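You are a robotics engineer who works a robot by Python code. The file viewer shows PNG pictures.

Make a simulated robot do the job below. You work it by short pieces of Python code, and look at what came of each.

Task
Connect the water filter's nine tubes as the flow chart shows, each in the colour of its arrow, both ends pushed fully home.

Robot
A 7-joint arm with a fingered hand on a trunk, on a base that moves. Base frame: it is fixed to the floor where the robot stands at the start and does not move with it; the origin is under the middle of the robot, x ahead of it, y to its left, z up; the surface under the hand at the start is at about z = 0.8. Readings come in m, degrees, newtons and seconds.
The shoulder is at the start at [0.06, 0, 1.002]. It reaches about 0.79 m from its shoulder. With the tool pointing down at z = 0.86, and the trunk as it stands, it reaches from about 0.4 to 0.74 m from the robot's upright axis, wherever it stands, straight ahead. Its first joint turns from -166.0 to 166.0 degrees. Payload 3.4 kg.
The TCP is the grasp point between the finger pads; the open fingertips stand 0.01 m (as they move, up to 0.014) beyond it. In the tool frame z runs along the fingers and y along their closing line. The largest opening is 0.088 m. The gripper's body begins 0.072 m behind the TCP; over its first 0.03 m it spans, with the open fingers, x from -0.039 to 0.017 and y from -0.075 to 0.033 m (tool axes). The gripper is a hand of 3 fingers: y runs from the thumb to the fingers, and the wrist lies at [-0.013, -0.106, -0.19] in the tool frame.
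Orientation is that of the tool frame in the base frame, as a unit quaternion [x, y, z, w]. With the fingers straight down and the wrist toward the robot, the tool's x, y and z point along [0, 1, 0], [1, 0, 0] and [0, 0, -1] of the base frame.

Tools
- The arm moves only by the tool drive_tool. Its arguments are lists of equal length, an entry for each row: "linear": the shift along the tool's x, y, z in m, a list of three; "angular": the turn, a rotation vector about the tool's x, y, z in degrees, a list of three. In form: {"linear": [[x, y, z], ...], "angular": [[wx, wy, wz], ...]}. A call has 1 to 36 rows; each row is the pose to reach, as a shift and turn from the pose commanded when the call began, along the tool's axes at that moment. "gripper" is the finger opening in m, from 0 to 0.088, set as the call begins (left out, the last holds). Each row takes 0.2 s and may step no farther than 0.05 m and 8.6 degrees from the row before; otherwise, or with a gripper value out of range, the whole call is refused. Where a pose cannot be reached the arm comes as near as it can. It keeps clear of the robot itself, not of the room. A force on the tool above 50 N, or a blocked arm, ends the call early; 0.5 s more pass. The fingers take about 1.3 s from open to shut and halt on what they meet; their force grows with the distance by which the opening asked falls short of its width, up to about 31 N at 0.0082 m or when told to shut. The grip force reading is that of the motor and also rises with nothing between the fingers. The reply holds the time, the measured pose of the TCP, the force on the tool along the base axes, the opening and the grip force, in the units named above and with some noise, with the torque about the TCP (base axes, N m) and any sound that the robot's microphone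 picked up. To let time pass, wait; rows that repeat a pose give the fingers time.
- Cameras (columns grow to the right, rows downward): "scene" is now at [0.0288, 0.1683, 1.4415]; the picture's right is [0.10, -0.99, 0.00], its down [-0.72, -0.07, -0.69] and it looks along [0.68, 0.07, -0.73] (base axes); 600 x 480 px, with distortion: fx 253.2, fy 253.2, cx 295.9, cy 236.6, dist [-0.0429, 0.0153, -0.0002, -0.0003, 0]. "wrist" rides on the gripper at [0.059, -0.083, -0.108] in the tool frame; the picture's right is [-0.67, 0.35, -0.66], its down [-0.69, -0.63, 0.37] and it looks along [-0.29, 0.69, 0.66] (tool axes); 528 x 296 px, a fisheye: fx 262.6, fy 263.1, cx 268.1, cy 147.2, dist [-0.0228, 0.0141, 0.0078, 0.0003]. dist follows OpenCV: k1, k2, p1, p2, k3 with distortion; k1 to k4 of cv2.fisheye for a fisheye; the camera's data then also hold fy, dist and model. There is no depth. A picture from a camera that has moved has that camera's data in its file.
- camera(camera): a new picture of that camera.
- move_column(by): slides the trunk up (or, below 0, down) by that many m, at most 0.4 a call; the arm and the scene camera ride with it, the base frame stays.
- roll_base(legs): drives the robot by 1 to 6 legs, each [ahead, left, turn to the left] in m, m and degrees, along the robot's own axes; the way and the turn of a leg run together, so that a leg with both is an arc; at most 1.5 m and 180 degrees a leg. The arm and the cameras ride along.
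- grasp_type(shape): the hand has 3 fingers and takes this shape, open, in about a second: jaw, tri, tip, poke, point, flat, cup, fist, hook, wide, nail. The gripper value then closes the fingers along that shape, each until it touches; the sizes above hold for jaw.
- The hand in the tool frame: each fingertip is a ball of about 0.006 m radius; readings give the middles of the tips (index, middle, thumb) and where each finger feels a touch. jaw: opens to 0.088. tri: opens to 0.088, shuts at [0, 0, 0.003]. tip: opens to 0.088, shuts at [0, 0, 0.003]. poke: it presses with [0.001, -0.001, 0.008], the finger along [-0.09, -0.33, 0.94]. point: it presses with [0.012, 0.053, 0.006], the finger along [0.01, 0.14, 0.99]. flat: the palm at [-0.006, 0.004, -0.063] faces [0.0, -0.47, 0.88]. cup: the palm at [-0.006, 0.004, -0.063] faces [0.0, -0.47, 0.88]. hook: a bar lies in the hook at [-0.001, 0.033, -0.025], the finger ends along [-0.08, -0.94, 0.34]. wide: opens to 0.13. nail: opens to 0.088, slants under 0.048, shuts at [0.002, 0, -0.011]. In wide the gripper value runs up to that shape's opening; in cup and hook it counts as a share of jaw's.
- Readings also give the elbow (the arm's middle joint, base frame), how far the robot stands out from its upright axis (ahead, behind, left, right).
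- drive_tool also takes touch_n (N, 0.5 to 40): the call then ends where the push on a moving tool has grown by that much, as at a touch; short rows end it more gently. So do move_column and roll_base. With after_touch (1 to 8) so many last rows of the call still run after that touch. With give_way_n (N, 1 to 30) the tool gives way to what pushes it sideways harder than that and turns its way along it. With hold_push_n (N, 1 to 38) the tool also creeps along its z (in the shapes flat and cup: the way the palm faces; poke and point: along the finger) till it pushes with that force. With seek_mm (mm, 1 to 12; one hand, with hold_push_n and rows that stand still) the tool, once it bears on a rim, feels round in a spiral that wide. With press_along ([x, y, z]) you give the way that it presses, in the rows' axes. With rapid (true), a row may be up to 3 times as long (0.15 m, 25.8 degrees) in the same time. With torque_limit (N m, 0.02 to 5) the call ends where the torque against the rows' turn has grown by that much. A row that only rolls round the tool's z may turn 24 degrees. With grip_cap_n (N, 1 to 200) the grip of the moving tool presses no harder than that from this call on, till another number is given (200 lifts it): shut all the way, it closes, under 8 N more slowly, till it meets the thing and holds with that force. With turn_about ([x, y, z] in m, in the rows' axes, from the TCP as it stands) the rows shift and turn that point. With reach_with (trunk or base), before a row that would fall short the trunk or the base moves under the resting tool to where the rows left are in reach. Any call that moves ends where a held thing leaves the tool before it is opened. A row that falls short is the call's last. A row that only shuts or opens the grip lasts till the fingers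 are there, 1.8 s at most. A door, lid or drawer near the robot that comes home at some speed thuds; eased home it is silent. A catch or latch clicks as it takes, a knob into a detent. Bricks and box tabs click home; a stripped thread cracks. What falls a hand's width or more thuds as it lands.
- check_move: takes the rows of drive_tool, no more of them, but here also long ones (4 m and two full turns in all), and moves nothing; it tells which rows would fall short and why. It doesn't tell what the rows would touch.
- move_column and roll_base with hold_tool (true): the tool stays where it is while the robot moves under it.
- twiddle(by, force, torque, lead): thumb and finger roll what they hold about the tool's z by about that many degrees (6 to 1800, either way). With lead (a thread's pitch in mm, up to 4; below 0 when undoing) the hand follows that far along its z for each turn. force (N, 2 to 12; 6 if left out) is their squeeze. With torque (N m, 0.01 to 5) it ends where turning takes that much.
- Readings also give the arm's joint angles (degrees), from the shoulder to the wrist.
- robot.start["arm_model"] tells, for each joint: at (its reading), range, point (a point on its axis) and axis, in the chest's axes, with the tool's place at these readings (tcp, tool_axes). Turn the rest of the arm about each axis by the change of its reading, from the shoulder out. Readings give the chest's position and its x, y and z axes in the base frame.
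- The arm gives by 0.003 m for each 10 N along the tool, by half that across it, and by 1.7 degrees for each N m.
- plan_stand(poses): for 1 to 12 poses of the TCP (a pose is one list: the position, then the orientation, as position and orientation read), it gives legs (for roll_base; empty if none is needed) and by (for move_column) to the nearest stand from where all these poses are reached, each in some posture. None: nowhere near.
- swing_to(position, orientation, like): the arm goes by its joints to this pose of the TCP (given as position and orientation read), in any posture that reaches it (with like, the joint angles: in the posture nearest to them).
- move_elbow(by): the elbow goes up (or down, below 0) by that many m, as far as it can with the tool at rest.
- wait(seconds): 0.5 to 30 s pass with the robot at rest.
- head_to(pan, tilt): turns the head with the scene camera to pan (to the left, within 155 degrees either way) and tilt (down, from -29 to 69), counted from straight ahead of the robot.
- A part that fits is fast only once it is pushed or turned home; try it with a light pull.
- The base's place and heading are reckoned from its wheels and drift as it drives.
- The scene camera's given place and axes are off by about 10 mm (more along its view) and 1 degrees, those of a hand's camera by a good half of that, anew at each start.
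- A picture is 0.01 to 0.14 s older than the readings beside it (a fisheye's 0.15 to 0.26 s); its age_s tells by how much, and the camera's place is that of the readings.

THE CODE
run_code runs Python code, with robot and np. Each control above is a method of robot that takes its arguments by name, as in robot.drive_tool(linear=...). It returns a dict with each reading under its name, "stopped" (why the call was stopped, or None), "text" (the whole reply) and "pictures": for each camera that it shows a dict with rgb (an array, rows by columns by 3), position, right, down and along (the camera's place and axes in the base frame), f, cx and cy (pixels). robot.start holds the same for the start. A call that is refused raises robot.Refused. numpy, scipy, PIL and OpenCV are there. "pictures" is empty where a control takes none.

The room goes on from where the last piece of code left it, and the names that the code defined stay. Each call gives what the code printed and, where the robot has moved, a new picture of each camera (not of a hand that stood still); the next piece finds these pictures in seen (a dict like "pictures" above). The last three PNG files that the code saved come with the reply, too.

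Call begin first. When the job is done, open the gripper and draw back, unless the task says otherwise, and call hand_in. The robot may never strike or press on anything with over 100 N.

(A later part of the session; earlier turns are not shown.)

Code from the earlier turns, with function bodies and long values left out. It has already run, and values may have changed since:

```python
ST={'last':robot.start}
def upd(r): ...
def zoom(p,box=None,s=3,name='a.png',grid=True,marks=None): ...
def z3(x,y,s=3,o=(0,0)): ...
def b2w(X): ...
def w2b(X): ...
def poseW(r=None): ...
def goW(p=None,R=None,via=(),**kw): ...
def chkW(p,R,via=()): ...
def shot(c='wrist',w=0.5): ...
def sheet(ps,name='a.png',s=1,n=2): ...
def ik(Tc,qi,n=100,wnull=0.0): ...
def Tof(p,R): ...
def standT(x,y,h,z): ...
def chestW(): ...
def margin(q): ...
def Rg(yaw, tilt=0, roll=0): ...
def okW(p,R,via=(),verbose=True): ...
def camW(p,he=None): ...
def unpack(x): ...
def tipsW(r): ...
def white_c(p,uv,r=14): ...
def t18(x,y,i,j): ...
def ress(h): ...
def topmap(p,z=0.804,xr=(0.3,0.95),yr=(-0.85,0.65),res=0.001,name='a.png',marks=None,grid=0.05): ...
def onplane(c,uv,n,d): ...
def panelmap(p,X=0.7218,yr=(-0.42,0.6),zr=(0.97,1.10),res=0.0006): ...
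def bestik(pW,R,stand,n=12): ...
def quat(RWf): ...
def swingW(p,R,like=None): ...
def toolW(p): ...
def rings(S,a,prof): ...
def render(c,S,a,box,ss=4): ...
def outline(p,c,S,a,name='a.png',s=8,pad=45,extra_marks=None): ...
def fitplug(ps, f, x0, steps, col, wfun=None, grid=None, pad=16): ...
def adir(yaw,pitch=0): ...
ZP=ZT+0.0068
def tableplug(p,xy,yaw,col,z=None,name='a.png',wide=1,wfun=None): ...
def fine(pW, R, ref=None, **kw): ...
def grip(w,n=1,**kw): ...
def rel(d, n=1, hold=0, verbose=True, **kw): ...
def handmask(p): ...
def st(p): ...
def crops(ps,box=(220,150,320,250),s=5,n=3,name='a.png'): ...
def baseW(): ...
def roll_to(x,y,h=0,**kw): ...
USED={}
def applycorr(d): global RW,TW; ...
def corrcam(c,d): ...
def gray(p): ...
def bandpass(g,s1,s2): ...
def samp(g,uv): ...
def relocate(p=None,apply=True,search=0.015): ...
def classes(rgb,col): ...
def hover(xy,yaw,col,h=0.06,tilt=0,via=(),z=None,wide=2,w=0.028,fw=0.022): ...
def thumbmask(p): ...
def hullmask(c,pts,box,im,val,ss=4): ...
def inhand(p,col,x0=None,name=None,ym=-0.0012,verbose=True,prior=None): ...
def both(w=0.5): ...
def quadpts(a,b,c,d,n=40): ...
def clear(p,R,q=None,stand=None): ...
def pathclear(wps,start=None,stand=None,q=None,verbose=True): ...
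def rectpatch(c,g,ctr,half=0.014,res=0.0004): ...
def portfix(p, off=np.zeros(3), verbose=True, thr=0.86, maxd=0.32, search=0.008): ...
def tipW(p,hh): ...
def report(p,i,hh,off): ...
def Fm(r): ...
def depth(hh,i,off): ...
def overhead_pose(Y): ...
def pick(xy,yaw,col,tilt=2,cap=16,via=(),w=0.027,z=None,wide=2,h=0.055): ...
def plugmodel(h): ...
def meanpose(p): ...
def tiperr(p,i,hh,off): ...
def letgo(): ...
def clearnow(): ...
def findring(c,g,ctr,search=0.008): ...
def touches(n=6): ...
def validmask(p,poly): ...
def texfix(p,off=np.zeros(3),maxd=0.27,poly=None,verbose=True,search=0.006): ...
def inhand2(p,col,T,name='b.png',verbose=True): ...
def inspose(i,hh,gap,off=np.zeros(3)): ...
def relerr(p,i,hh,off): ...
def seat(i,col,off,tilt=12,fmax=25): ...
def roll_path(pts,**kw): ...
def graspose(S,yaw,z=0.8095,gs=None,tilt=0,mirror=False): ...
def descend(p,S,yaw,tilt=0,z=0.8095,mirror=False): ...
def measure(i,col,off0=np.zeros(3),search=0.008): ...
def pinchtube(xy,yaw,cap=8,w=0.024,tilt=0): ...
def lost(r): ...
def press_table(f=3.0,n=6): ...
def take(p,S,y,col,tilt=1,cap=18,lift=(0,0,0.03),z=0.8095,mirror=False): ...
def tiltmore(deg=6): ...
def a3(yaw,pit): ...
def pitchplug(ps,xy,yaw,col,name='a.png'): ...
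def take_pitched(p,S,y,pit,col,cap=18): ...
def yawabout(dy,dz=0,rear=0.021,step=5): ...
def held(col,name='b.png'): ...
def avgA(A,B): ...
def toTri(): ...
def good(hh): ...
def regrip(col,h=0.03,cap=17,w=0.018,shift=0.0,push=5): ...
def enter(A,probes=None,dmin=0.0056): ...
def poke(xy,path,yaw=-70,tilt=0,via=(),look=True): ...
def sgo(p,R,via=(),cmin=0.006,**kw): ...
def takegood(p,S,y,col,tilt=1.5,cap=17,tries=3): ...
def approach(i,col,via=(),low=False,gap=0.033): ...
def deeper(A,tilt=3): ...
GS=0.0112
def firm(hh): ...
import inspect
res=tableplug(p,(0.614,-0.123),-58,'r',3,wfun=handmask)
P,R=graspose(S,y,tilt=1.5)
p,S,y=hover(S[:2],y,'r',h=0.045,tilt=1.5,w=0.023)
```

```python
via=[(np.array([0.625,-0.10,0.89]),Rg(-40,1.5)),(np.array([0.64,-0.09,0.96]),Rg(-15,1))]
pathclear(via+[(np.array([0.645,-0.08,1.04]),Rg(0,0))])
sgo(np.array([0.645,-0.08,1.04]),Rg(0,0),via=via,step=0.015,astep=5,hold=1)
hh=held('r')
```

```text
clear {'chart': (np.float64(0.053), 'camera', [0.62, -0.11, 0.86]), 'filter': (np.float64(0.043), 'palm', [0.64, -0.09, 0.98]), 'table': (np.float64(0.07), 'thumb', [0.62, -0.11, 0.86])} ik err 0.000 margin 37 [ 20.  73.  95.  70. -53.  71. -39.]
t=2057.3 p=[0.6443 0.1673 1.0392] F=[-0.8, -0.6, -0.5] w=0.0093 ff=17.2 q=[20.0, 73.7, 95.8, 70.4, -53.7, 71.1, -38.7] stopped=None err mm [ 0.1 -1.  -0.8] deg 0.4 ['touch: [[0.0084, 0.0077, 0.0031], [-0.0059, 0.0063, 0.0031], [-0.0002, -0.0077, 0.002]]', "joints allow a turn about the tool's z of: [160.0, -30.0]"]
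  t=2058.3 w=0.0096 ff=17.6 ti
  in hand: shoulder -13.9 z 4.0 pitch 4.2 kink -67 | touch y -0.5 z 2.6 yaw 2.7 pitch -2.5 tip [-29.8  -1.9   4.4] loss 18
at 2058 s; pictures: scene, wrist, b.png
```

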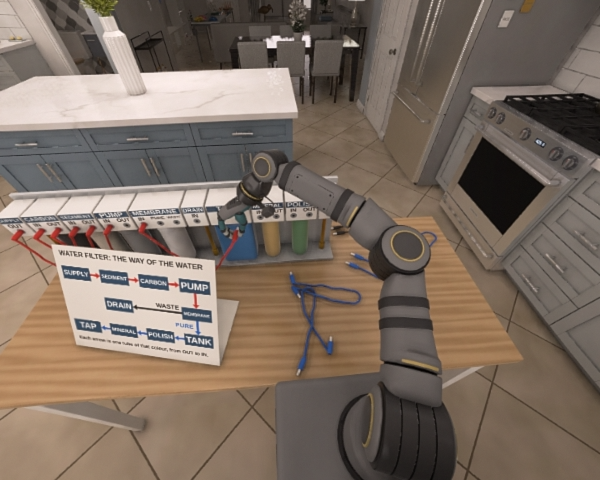

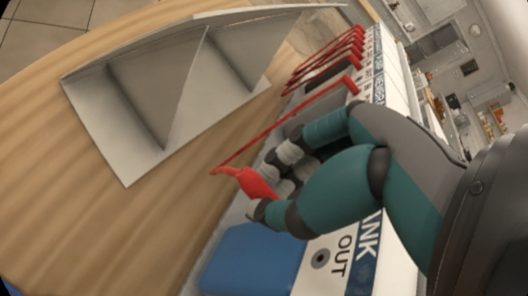

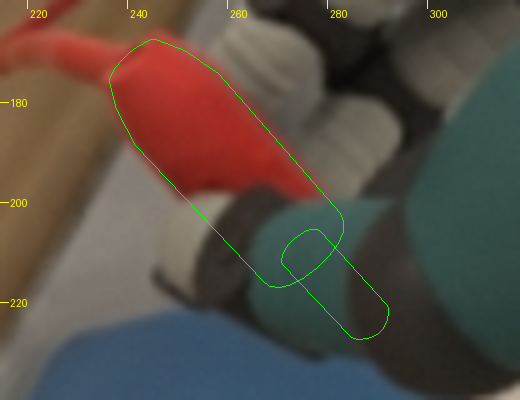

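```python
sgo(np.array([0.657,-0.11,1.088]),Rg(0,0),step=0.015,hold=1)
q=np.array(ST['last']['joint angles'])
p0,R0=poseW()
S0=chestW()
for dy in np.arange(0,0.37,0.04):
    S1=S0.copy(); S1[1,3]+=dy; S1[0,3]+=0.005*dy/0.35
    c=clear(p0+[0,dy,0],R0,q,S1); print(round(dy,2),{k:(round(float(v[0]),3),v[1]) for k,v in c.items()})
```

```text
t=2059.6 p=[0.6667 0.1454 1.0879] F=[-0.4, 0.0, 0.6] w=0.0097 ff=17.1 q=[19.3, 69.7, 98.2, 61.4, -50.0, 79.1, -43.0] stopped=None err mm [ 0.4  0.7 -0.1] deg 0.2 ['touch: [[0.0083, 0.0072, 0.003], [-0.0081, 0.0047, 0.0022], [0.0, -0.0067, 0.002]]', "joints allow a turn about the tool's z of: [160.0, -20.0]"]
0.0 {'chart': (0.114, 'finger'), 'filter': (0.051, 'tip'), 'table': (0.255, 'upper')}
0.04 {'chart': (0.104, 'tip'), 'filter': (0.051, 'tip'), 'table': (0.255, 'upper')}
0.08 {'chart': (0.096, 'tip'), 'filter': (0.051, 'tip'), 'table': (0.255, 'upper')}
0.12 {'chart': (0.089, 'tip'), 'filter': (0.051, 'tip'), 'table': (0.255, 'upper')}
0.16 {'chart': (0.082, 'tip'), 'filter': (0.051, 'tip'), 'table': (0.255, 'upper')}
0.2 {'chart': (0.074, 'tip'), 'filter': (0.051, 'tip'), 'table': (0.255, 'upper')}
0.24 {'chart': (0.067, 'tip'), 'filter': (0.051, 'tip'), 'table': (0.255, 'upper')}
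0.28 {'chart': (0.059, 'tip'), 'filter': (0.051, 'tip'), 'table': (0.255, 'upper')}
0.32 {'chart': (0.052, 'tip'), 'filter': (0.051, 'tip'), 'table': (0.255, 'upper')}
0.36 {'chart': (0.045, 'tip'), 'filter': (0.051, 'tip'), 'table': (0.255, 'upper')}
at 2060 s; pictures: scene, wrist
```

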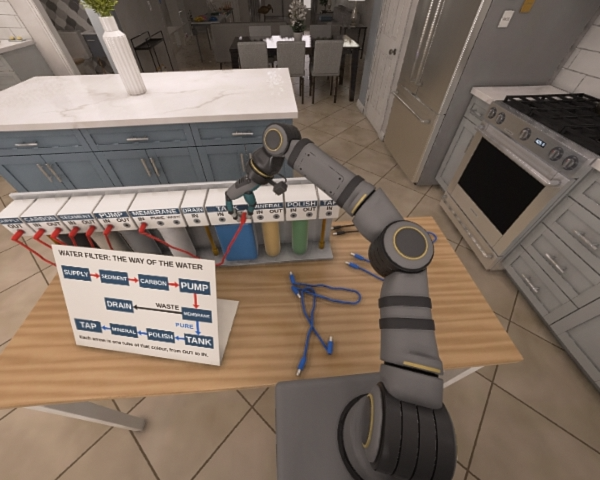

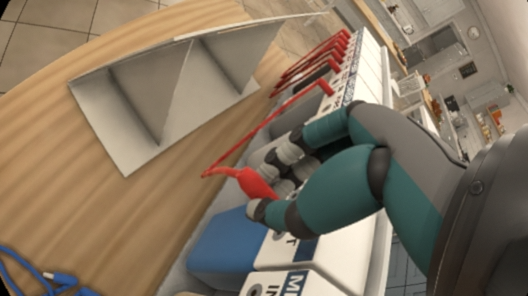

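```python
r=roll_to(0.145,-0.02,0,touch_n=8)
print(poseW()[0])
r=roll_to(0.15,0.05,0,hold_tool=True)
upd(robot.head_to(pan=10,tilt=45))
p=relocate()
print(poseW()[0])
hh=held('r')
```

```text
base [ 0.146  -0.009  -0.1451] stopped None ['touch: [[0.0075, 0.0058, 0.0013], [-0.008, 0.006, 0.0032], [-0.0014, -0.0073, 0.0018]]'] w 0.0102
[0.6631 0.2358 1.0877]
base [0.1502 0.0515 0.0272] stopped None ['touch: [[0.0071, 0.0057, 0.0026], [-0.0084, 0.0062, 0.0028], [-0.0005, -0.0083, 0.0019]]'] w 0.0102
relocate [ 0.0012 -0.0045 -0.1162] scores [0.97 0.61 0.15 0.28 0.96 0.96 0.95 0.37 0.73 0.9  0.86 0.95]
base [ 0.1515  0.0467 -0.089 ]
[0.6656 0.2307 1.0886]
  t=2071.7 w=0.0102 ff=17.1 ti
  in hand: shoulder -13.5 z 3.4 pitch -2.5 kink -50 | touch y -1.4 z 2.4 yaw 6.5 pitch 6.4 tip [-29.3  -4.7   2.3] loss 71
at 2072 s; pictures: scene, wrist, b.png
```

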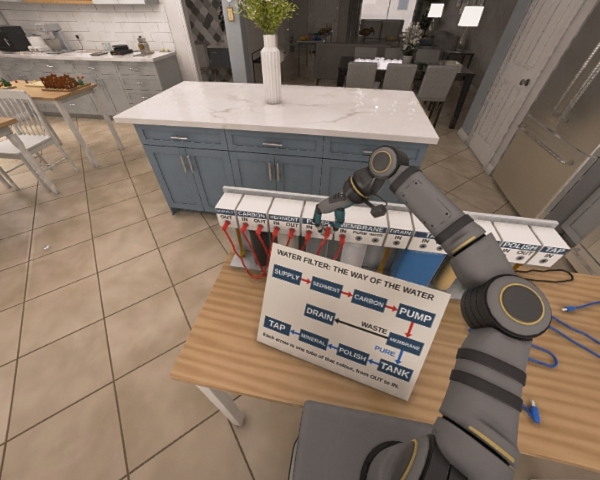

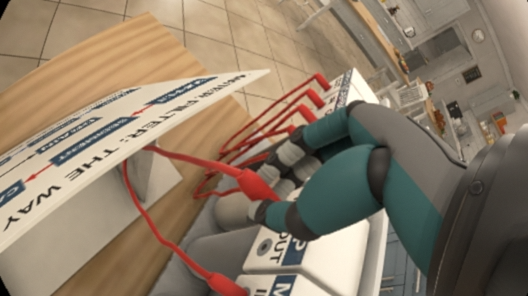

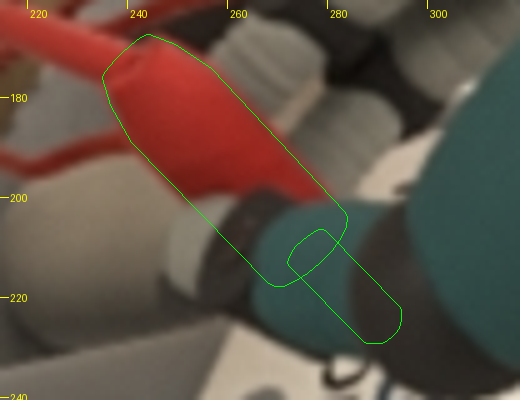

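```python
A=approach(6,'r')
print(A['off'],A['hh'])
```

```text
clear {'chart': (np.float64(0.039), 'finger', [0.66, 0.24, 1.03]), 'filter': (np.float64(0.043), 'palm', [0.66, 0.24, 1.03]), 'table': (np.float64(0.232), 'thumb', [0.66, 0.24, 1.03])} ik err 0.000 margin 35 [ 34.  75.  97.  79. -50.  72. -45.]
  texfix mm [ 1.9 -3.3 -0.4] n 2080 rms 0.22
  ring mm [ 1.9 -3.  -0.2] 0.97
  in hand: shoulder -15.2 z 2.9 pitch -2.1 kink -83 | touch y -1.4 z 2.4 yaw 4.1 pitch 7.9 tip [-31.1  -3.7   2.3] loss 154
[ 0.0019 -0.003  -0.0002] {'S': array([-0.0152, -0.0025,  0.0024]), 'a': array([-0.9974, -0.0721, -0.0051]), 'x': array([ -0.0152,   0.0029,  -2.1099, -83.2132]), 'loss': np.float64(153.7098388671875)}
at 2076 s; pictures: scene, wrist, b.png, a.png
```

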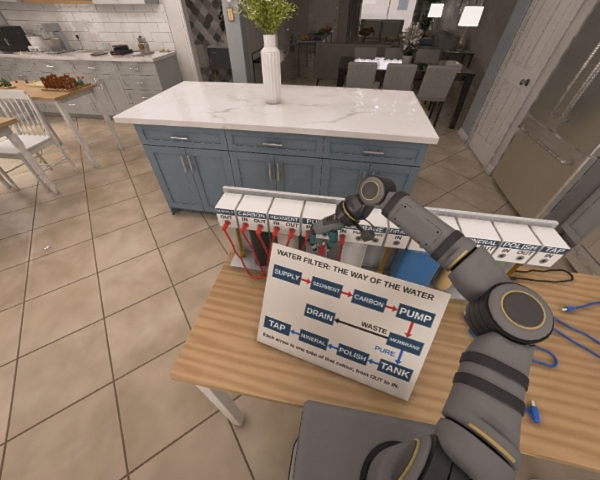

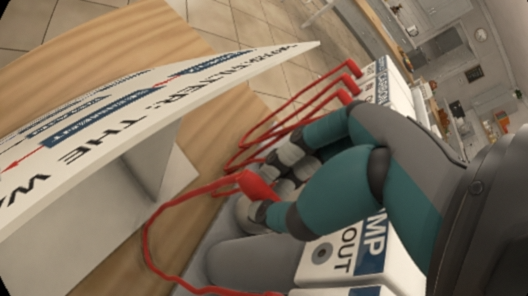

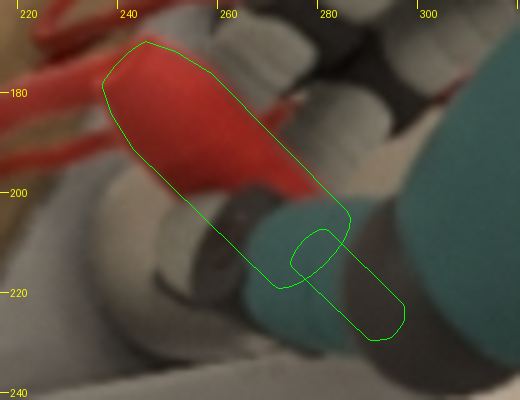

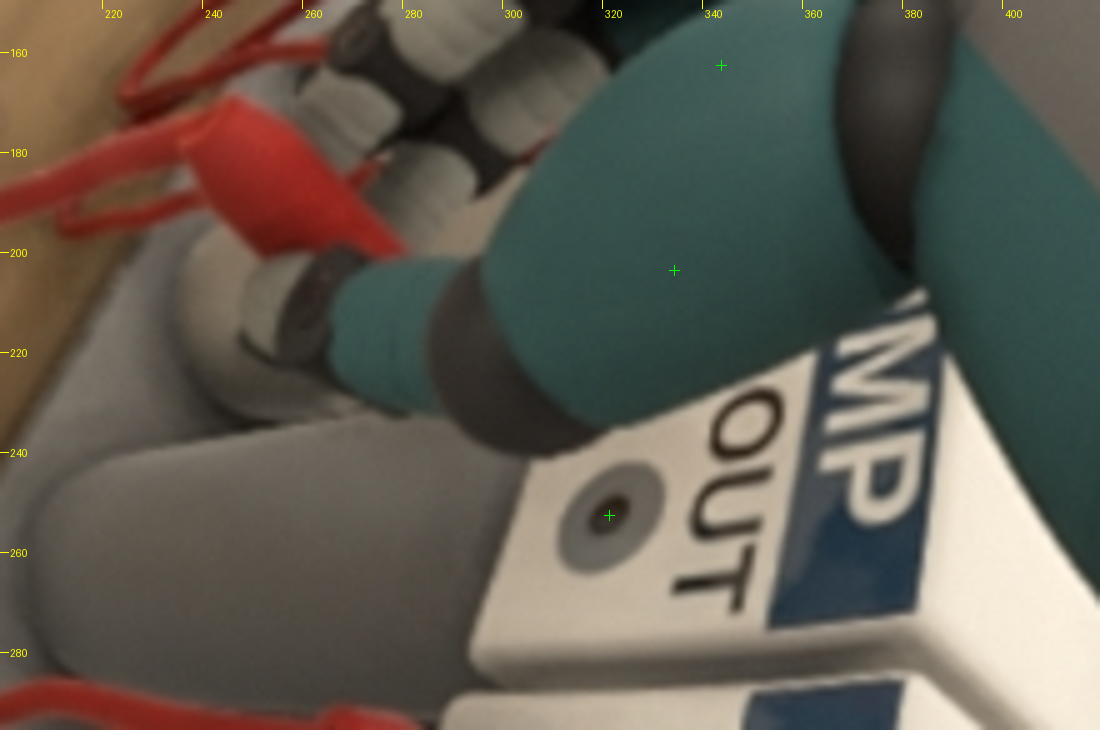

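```python
a=np.array([-0.998,-0.06,0.025]); a/=np.linalg.norm(a)
A['hh']['S']=np.array([-0.0148,-0.0022,0.0031]); A['hh']['a']=a
ok=enter(A); print(ok)
```

```text
at gap [[-4.9, 2.2, -0.6], [-4.9, 2.2, -0.6]]
  probe [0. 0.] tip-port [ 5.2  1.7 -1.4] [-1.   0.9  0.4] touch w 0.0107
  probe [ 0. -2.] tip-port [ 2.8  3.  -2.8] [-1.4  0.  -0.3] touch w 0.0089
  probe [0. 2.] tip-port [6.3 2.1 1.2] [-0.2 -0.1 -0.5] touch w 0.0104
    6.9 [-2.3 -0.4 -0.3] ;    7.8 [-3.6  0.1  0.2] ;    9.2 [-4.9  1.  -0.2] ;    11.1 [-3.4  0.4 -0.3] ;    11.7 [-5.2  1.2 -0.2] ;    12.3 [-6.8  0.4 -1.9] ;
  final tip-port [13.   3.1  1.4] w 0.0096
True
at 2097 s; pictures: scene, wrist, c.png
```

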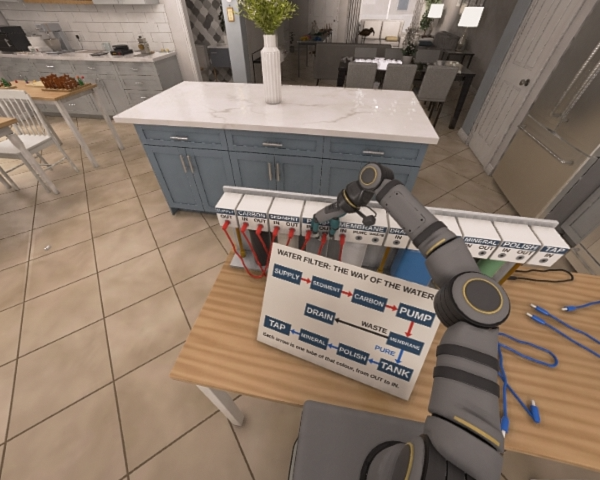

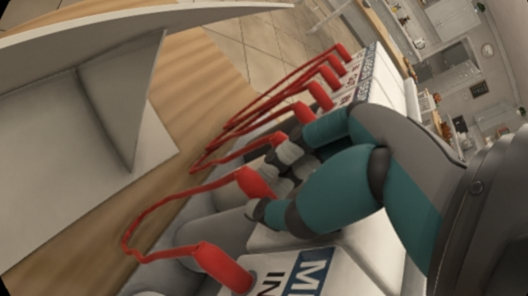

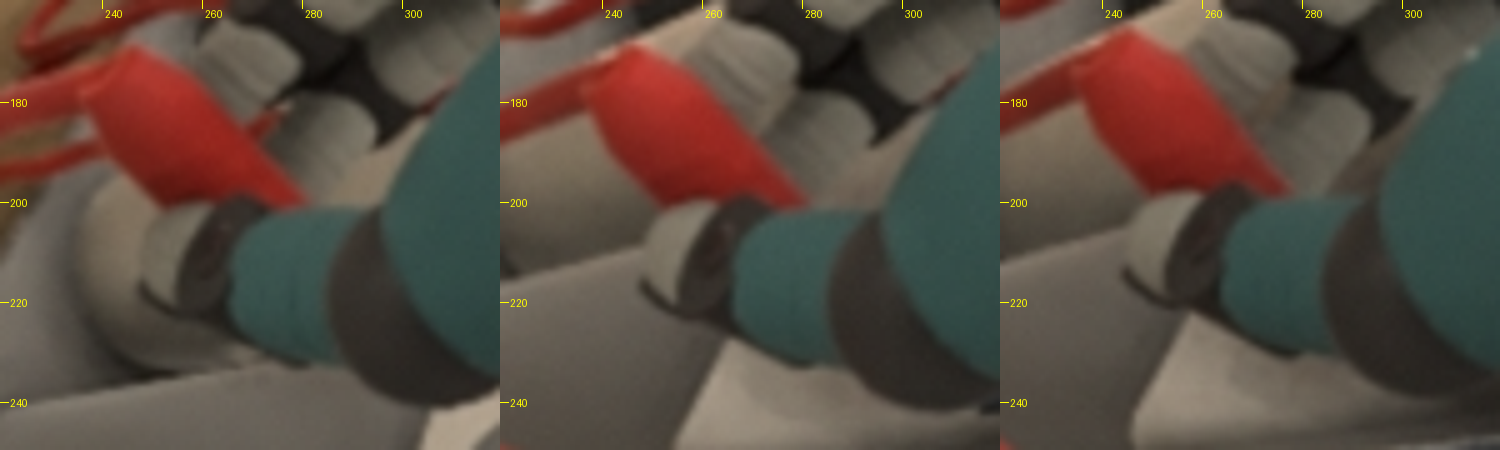

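```python
deeper(A)
letgo()
p=shot(); zoom(p,(150,120,420,296),s=4,name='a.png')
```

```text
tilted F [-5.9  0.5 -1.6] w 0.0096 [12.3  4.   2. ]
  [12.9  3.9  2. ] [-8.2 -0.6 -2.2] 0.0098
at 2104 s; pictures: scene, wrist, a.png
```

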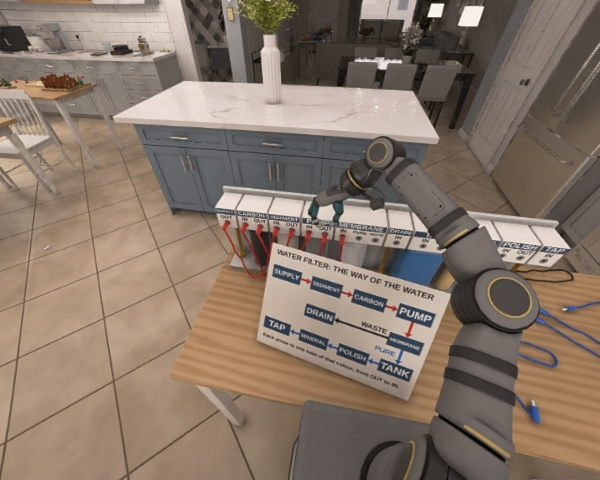

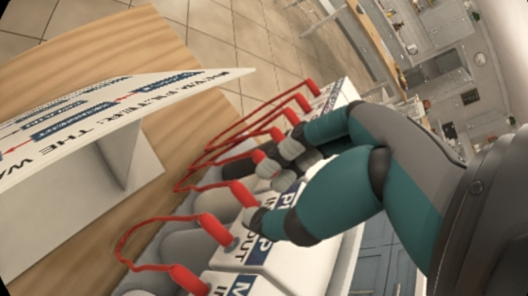

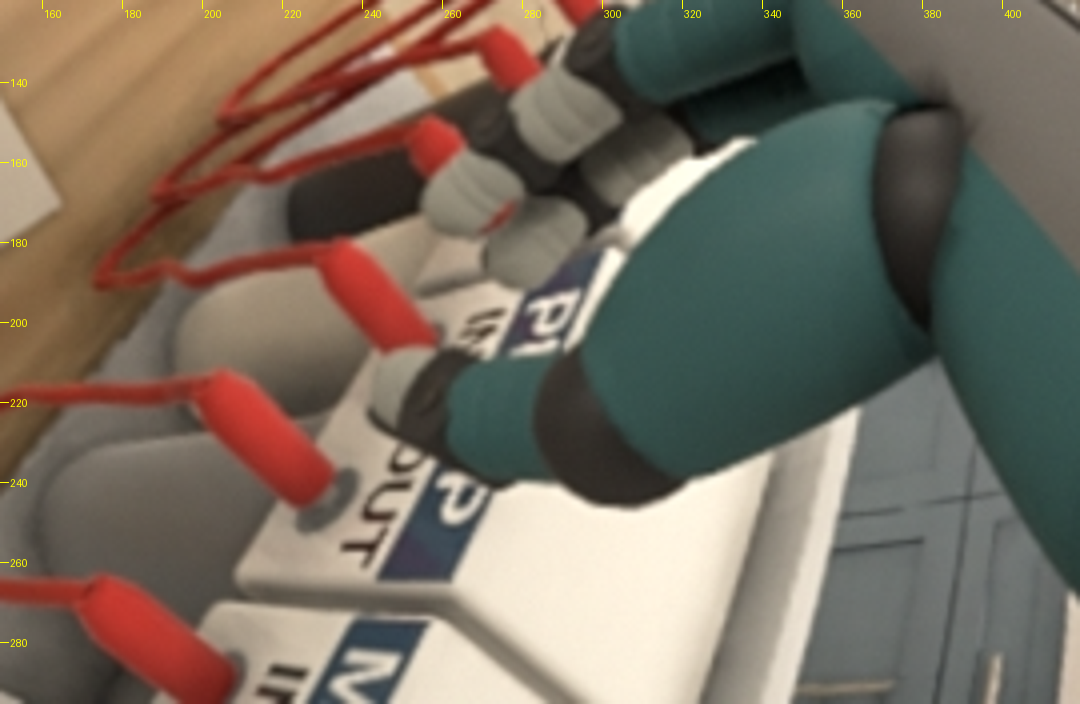

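```python
res=seat(6,'r',A['off']+[0.001,0,0],tilt=10); print(res); print(USED)
```

```text
tips [[0.0018, 0.0032, 0.0033], [-0.0065, -0.0026, -0.0442], [-0.0033, -0.0006, 0.0028]]
clear {'chart': (np.float64(0.037), 'camera', [0.67, 0.23, 1.02]), 'filter': (np.float64(0.016), 'tip', [0.69, 0.23, 1.02]), 'table': (np.float64(0.23), 'thumb', [0.69, 0.23, 1.02])} ik err 0.000 margin 45 [ 35.  73.  94.  79. -53.  65. -51.]
  texfix mm [ 2.  -2.3 -0.5] n 1068 rms 0.21
  to axis [  0.5   1.3 -19.2]
  contact at [-0.0516 -0.0002  0.0011] touch
0.3:4  0.7:7  0.6:8  1.5:11  2.6:13  5.1:10 ['heard: snap'] 6.2:12  6.4:13  6.8:17  6.4:21  6.4:24  6.6:25  
  F [-25.1  -1.4   0.8] SNAP
True
{2: 'r', 5: 'r', 1: 'r', 4: 'r', 0: 'r', 3: 'r', 7: 'r', 6: 'r'}
at 2136 s; pictures: scene, wrist, c.png
```

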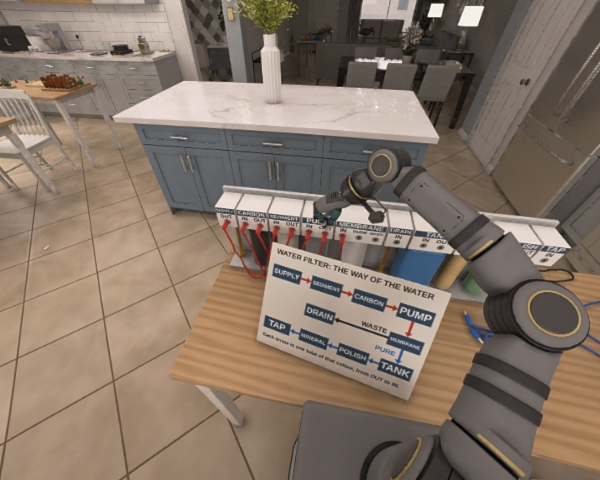

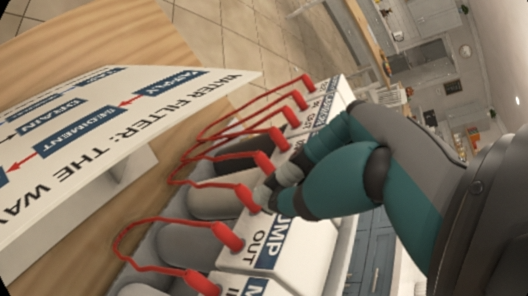

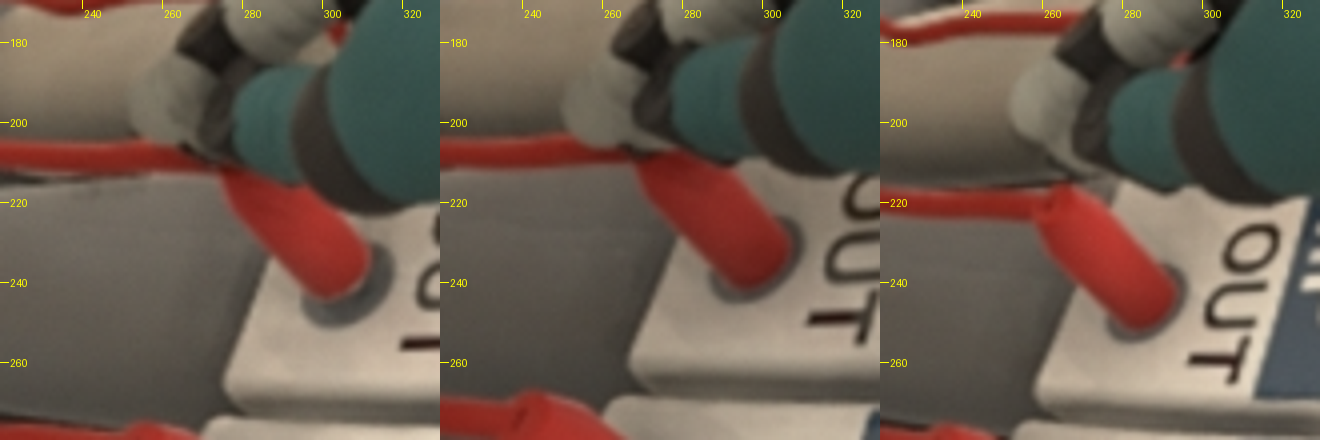

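```python
toTri()
print(poseW()[0])
sgo(np.array([0.66,0.2,1.16]),Rg(0,0),hold=1)
r=roll_to(0.14,-0.45,0,touch_n=8)
upd(robot.head_to(pan=-5,tilt=50))
p=relocate()
print(poseW()[0])
topmap(p,z=0.804,xr=(0.3,0.95),yr=(-0.85,0.05),res=0.0008,name='a.png')
```

```text
[0.6568 0.2378 1.1458]
t=2143.0 p=[0.5544 0.4382 1.1614] F=[0.3, -0.3, 0.0] w=0.0240 ff=0.1 q=[29.8, 61.4, 101.0, 56.4, -39.9, 91.1, -49.6] stopped=None err mm [ 1.2 -1.4  1.4] deg 0.5 ["joints allow a turn about the tool's z of: [170.0, -20.0]"]
base [ 0.1457 -0.4522  1.1399] stopped None [] w 0.024
relocate [ 0.0001  0.0051 -0.2855] scores [0.96 0.95 0.96 0.97 0.98 0.95 0.93 0.92 0.93 0.91 0.   0.  ]
base [ 0.1435 -0.4478  0.8597]
[ 0.6507 -0.2884  1.1619]
at 2155 s; pictures: scene, wrist, a.png
```

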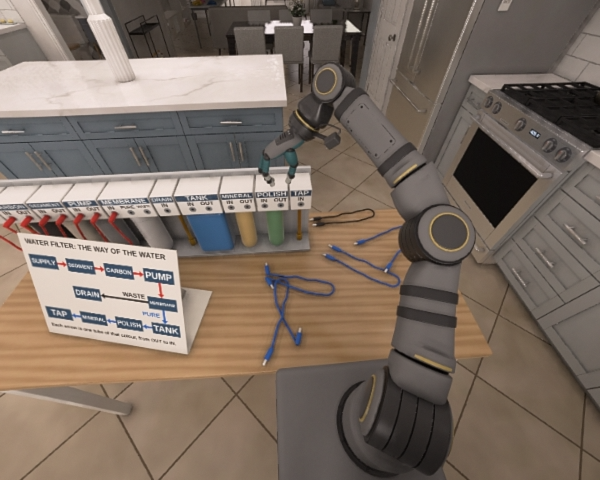

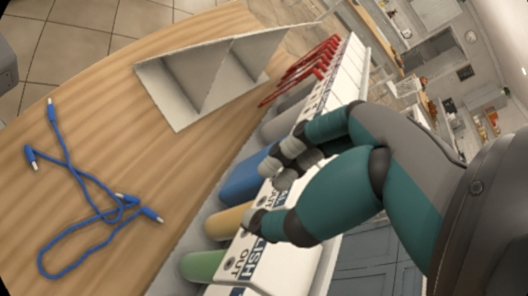

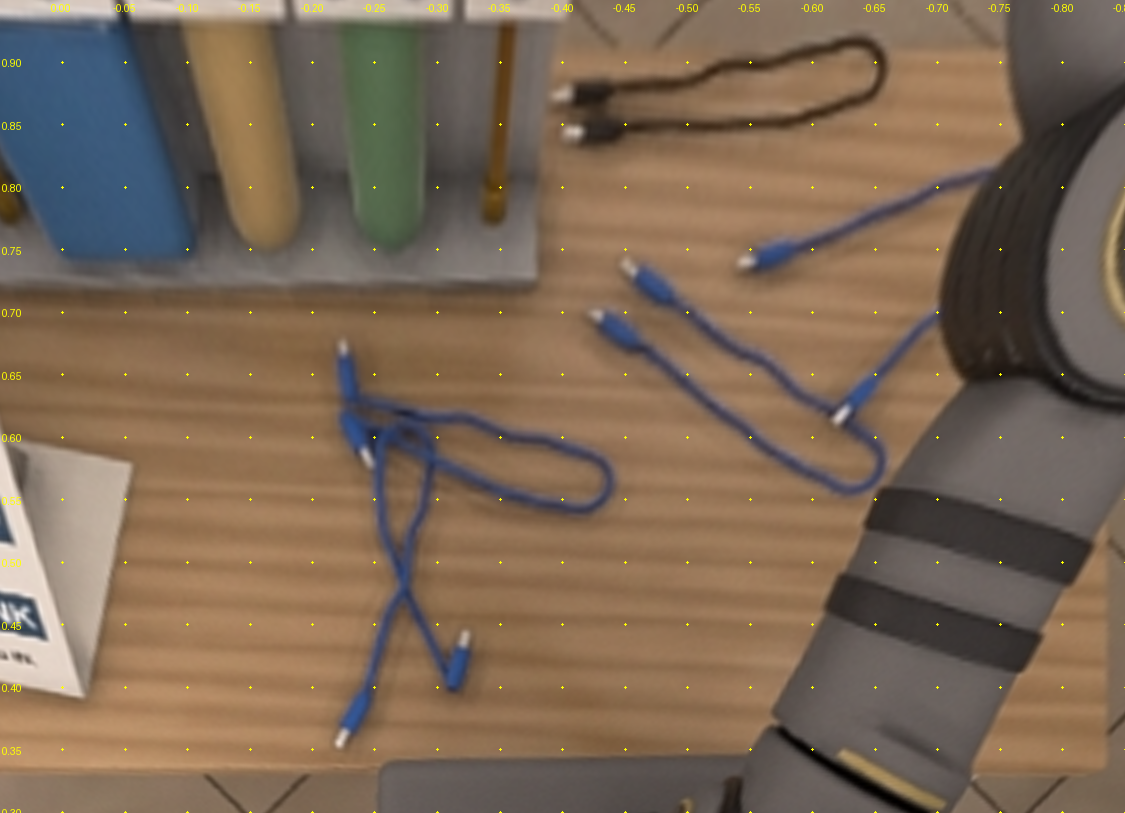

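```python
via=[(np.array([0.62,-0.25,1.08]),Rg(0,0))]
pathclear(via+[(np.array([0.645,-0.215,0.89]),Rg(0,0))])
sgo(np.array([0.645,-0.215,0.89]),Rg(0,0),via=via,hold=1)
p=shot()
topmap(p,z=0.804,xr=(0.52,0.71),yr=(-0.38,-0.17),res=0.0002,name='a.png',grid=0.02)
```

```text
clear {'chart': (np.float64(0.161), 'finger', [0.63, -0.23, 1.0]), 'filter': (np.float64(0.012), 'wrist', [0.64, -0.22, 0.89]), 'table': (np.float64(0.096), 'thumb', [0.64, -0.22, 0.89])} ik err 0.000 margin 29 [ 31.  82.  81.  84. -55.  54. -47.]
t=2157.2 p=[0.691  0.0449 0.8896] F=[-1.0, -0.3, 0.3] w=0.0246 ff=0.1 q=[30.8, 82.1, 81.2, 84.1, -54.3, 54.4, -47.6] stopped=None err mm [-0.9 -1.3 -0.4] deg 0.3 ["joints allow a turn about the tool's z of: [200.0, -60.0]"]
at 2158 s; pictures: scene, wrist, a.png
```

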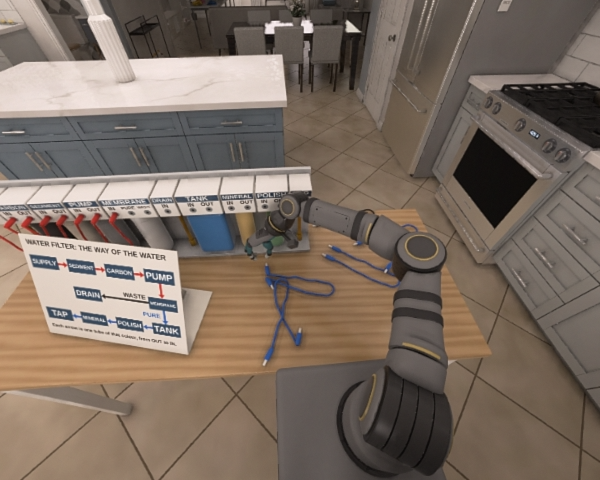

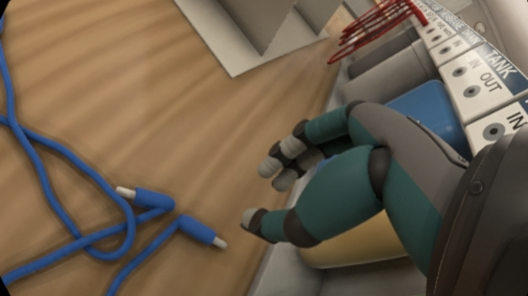

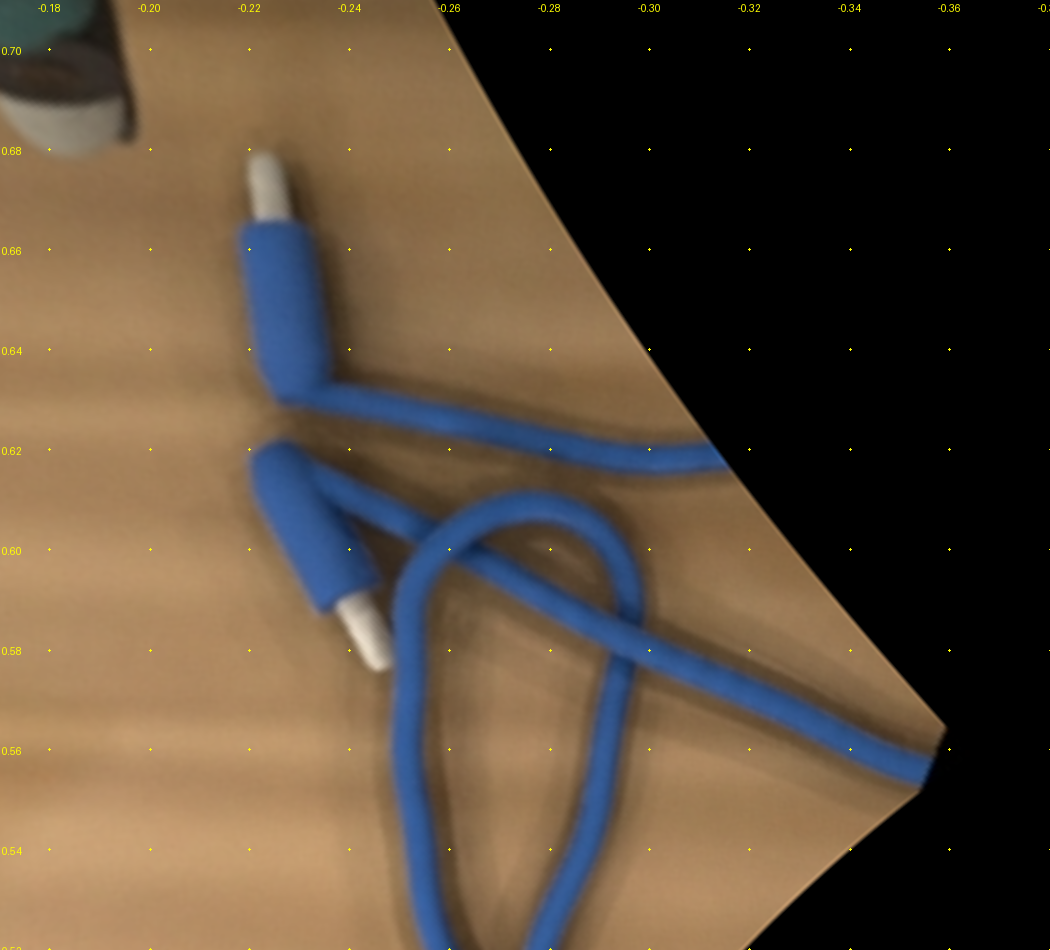

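```python
S,y=tableplug(p,(0.665,-0.225),6,'b',wide=2,wfun=handmask)
for tl in (1.5,4,6,8):
    P,R=graspose(S,y,tilt=tl)
    print(tl,[{k:(round(float(v[0]),3),v[1]) for k,v in clear(P+[0,0,h],R).items() if k=='filter'} for h in (0,0.03,0.06)])
```

```text
plug [ 0.6617 -0.226   0.8063] yaw 10.1 loss 529.8
1.5 [{'filter': (-0.007, 'wrist')}, {'filter': (-0.007, 'wrist')}, {'filter': (-0.007, 'wrist')}]
4 [{'filter': (0.001, 'wrist')}, {'filter': (0.001, 'wrist')}, {'filter': (0.001, 'wrist')}]
6 [{'filter': (0.007, 'wrist')}, {'filter': (0.007, 'wrist')}, {'filter': (0.007, 'wrist')}]
8 [{'filter': (0.014, 'wrist')}, {'filter': (0.014, 'wrist')}, {'filter': (0.014, 'wrist')}]
at 2158 s; pictures: a.png
```

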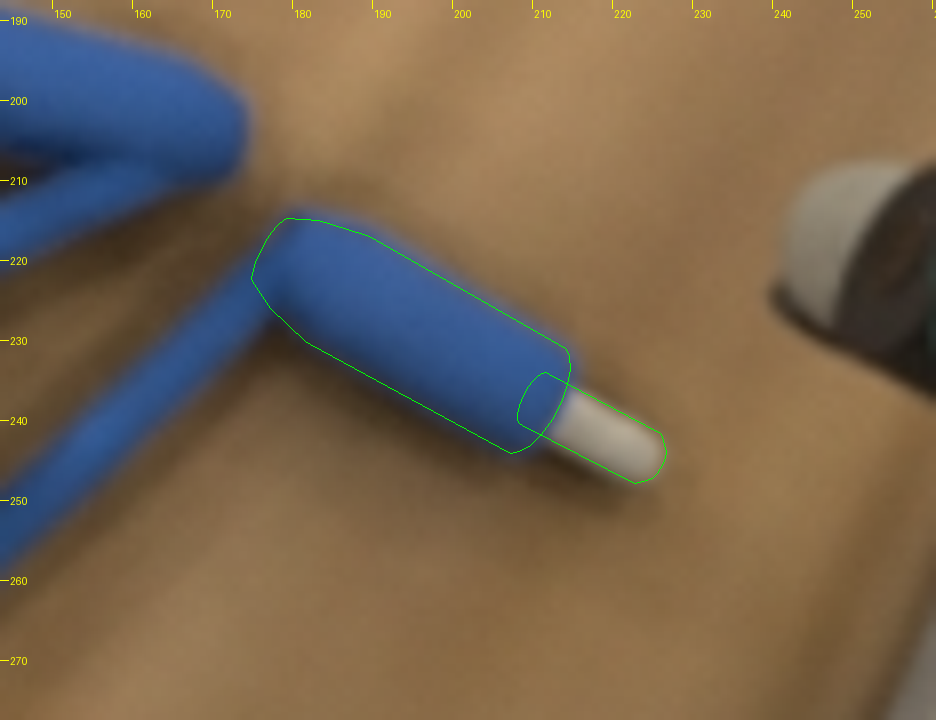

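```python
hy=-3
c=S-GS*adir(y); S2=c+GS*adir(hy)
gp,gR=graspose(S2,hy,tilt=2.5)
print(clear(gp,gR))
sgo(gp+[0.012,0,0.04],gR,gripper=0.028,hold=1)
p=shot(); S,y=tableplug(p,S[:2],y,'b',wide=1,wfun=handmask)
c=S-GS*adir(y); S2=c+GS*adir(hy)
hh=take(p,S2,hy,'b',tilt=2.5,cap=17); good(hh)
```

```text
{'chart': (np.float64(0.22650551468997557), 'finger'), 'filter': (np.float64(0.020018809640805914), 'wrist'), 'table': (np.float64(0.014985723323727837), 'thumb')}
t=2158.7 p=[0.7146 0.0413 0.8491] F=[-0.5, -0.2, -0.9] w=0.0287 ff=0.0 q=[31.3, 84.6, 76.6, 83.3, -57.6, 47.7, -48.5] stopped=None err mm [ 1.5  0.6 -0.4] deg 0.5 ["joints allow a turn about the tool's z of: [30.0, -60.0]"]
plug [ 0.6606 -0.2257  0.8063] yaw 10.3 loss 428.2
{'chart': (0.226, 'finger'), 'filter': (0.021, 'wrist'), 'table': (0.015, 'thumb')}
  lateral err [-0.9 -2.5] h 0.0135
t=2162.5 W=[ 0.6486 -0.2263  0.81  ] F=[0.1 0.5 1.5] w=0.0290 ff=0.1 ['touch: [[0.0112, 0.0209, 0.0103], -, [0.0035, -0.0232, 0.0095]]', "stopped in row 6: the force on the tool changed by as much as was asked; the commanded pose now lies on the row's line, as far along as the tool got"]
  on table z 0.8103 Fz 2.4 [None, None, [0.003, -0.0231, 0.0102]]
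  t=2168.3 w=0.0073 ff=16.8 ti
  in hand: shoulder -14.5 z 3.8 pitch -0.8 kink -105 | touch y -1.6 z 3.1 yaw 4.6 pitch 1.6 tip [-30.4  -4.1   3.1] loss 17
  GRIP DOUBTFUL
at 2168 s; pictures: scene, wrist, a.png, b.png
```

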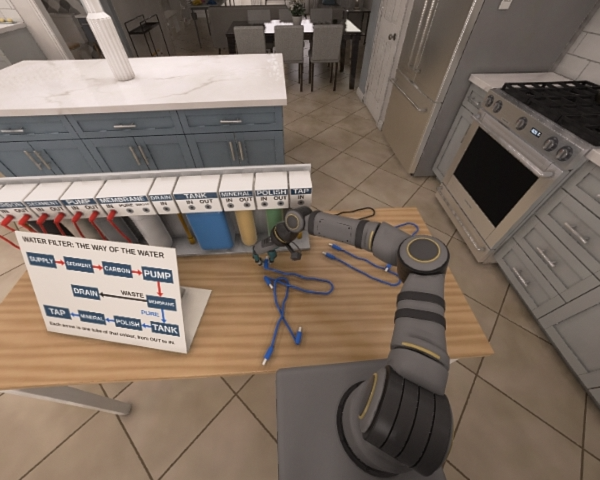

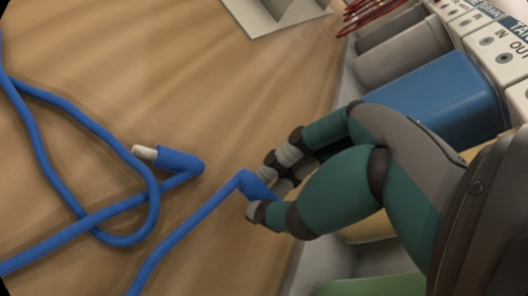

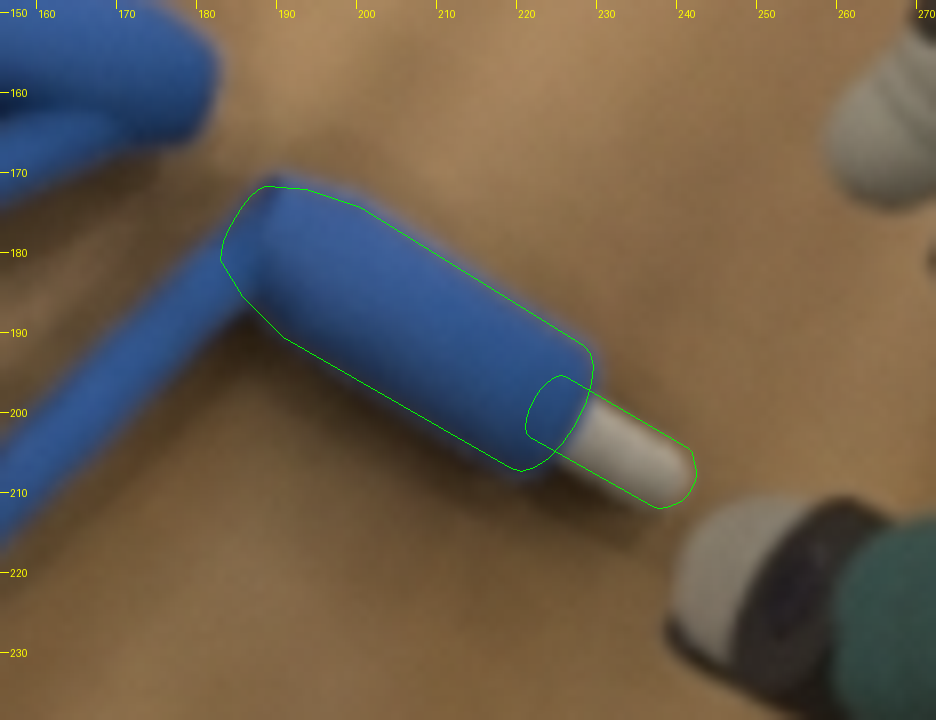

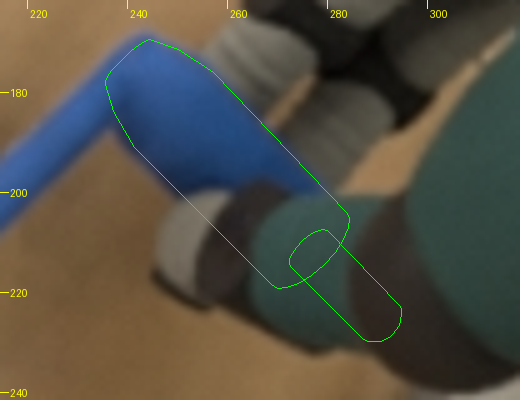

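```python
def improve(col,hh,tries=3,h=0.03):
    for k in range(tries):
        if hh is None or firm(hh): break
        hh=regrip(col,h=h,cap=17,shift=float(np.clip(hh['x'][0]+0.012,-0.003,0.003)))
    return hh
hh=improve('b',hh)
```

```text
GRIP DOUBTFUL
  on table z 0.8095 Fz 4.5 [[0.0111, 0.0149, 0.0104], None, None]
  closed w 0.0098 [[0.0064, 0.008, 0.0024], [-0.0078, 0.0109, 0.0025], [0.0008, -0.0117, 0.0018]]
  t=2180.6 w=0.0092 ff=17.0 ti
  in hand: shoulder -13.0 z 4.4 pitch -0.3 kink -105 | touch y -0.5 z 2.8 yaw 2.4 pitch 1.1 tip [-29.   -1.8   3.4] loss 13
  grip good
at 2181 s; pictures: scene, wrist, b.png
```

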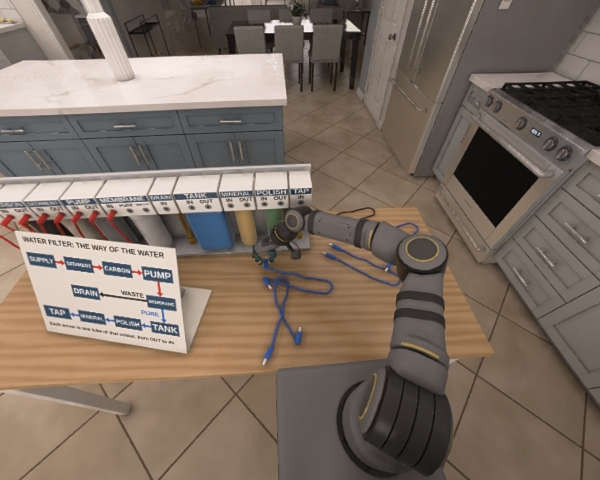

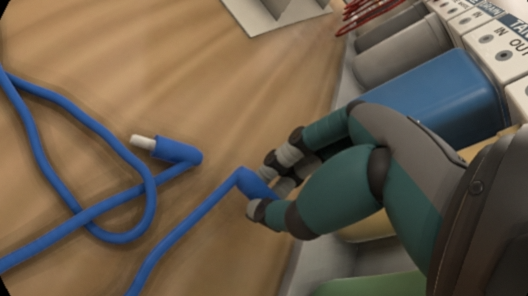

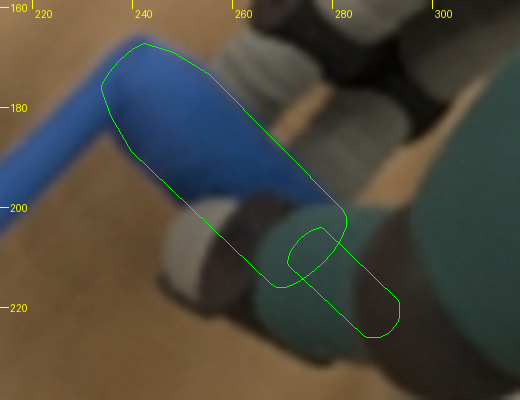

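```python
via=[(np.array([0.63,-0.26,0.90]),Rg(-3,2)),(np.array([0.615,-0.33,1.0]),Rg(0,0))]
pathclear(via+[(np.array([0.61,-0.37,1.10]),Rg(0,0))])
sgo(np.array([0.61,-0.37,1.10]),Rg(0,0),via=via,step=0.012,hold=1)
hh=held('b')
p=shot('scene'); zoom(p,(200,150,420,400),s=4,name='a.png')
```

```text
clear {'chart': (np.float64(0.208), 'finger', [0.63, -0.26, 0.9]), 'filter': (np.float64(0.027), 'wrist', [0.64, -0.24, 0.86]), 'table': (np.float64(0.065), 'thumb', [0.64, -0.24, 0.86])} ik err 0.000 margin 33 [ 57.  64. 103.  85. -35.  82. -53.]
t=2186.3 p=[ 0.7169 -0.1102  1.0989] F=[0.0, 0.9, 0.0] w=0.0093 ff=16.8 q=[56.7, 64.6, 103.4, 84.4, -35.1, 82.2, -53.2] stopped=None err mm [ 0.4  0.6 -1.1] deg 0.2 ['touch: [[0.0071, 0.0052, 0.0035], [-0.0076, 0.0063, 0.0043], [0.0, -0.0068, 0.0027]]', "joints allow a turn about the tool's z of: [210.0, -50.0]"]
  t=2188.7 w=0.0093 ff=17.0 ti
  in hand: shoulder -11.6 z 3.8 pitch 7.5 kink -98 | touch y -0.7 z 2.9 yaw -4.5 pitch 8.5 tip [-27.4   1.5   6.2] loss 12
at 2192 s; pictures: scene, wrist, b.png, a.png
```

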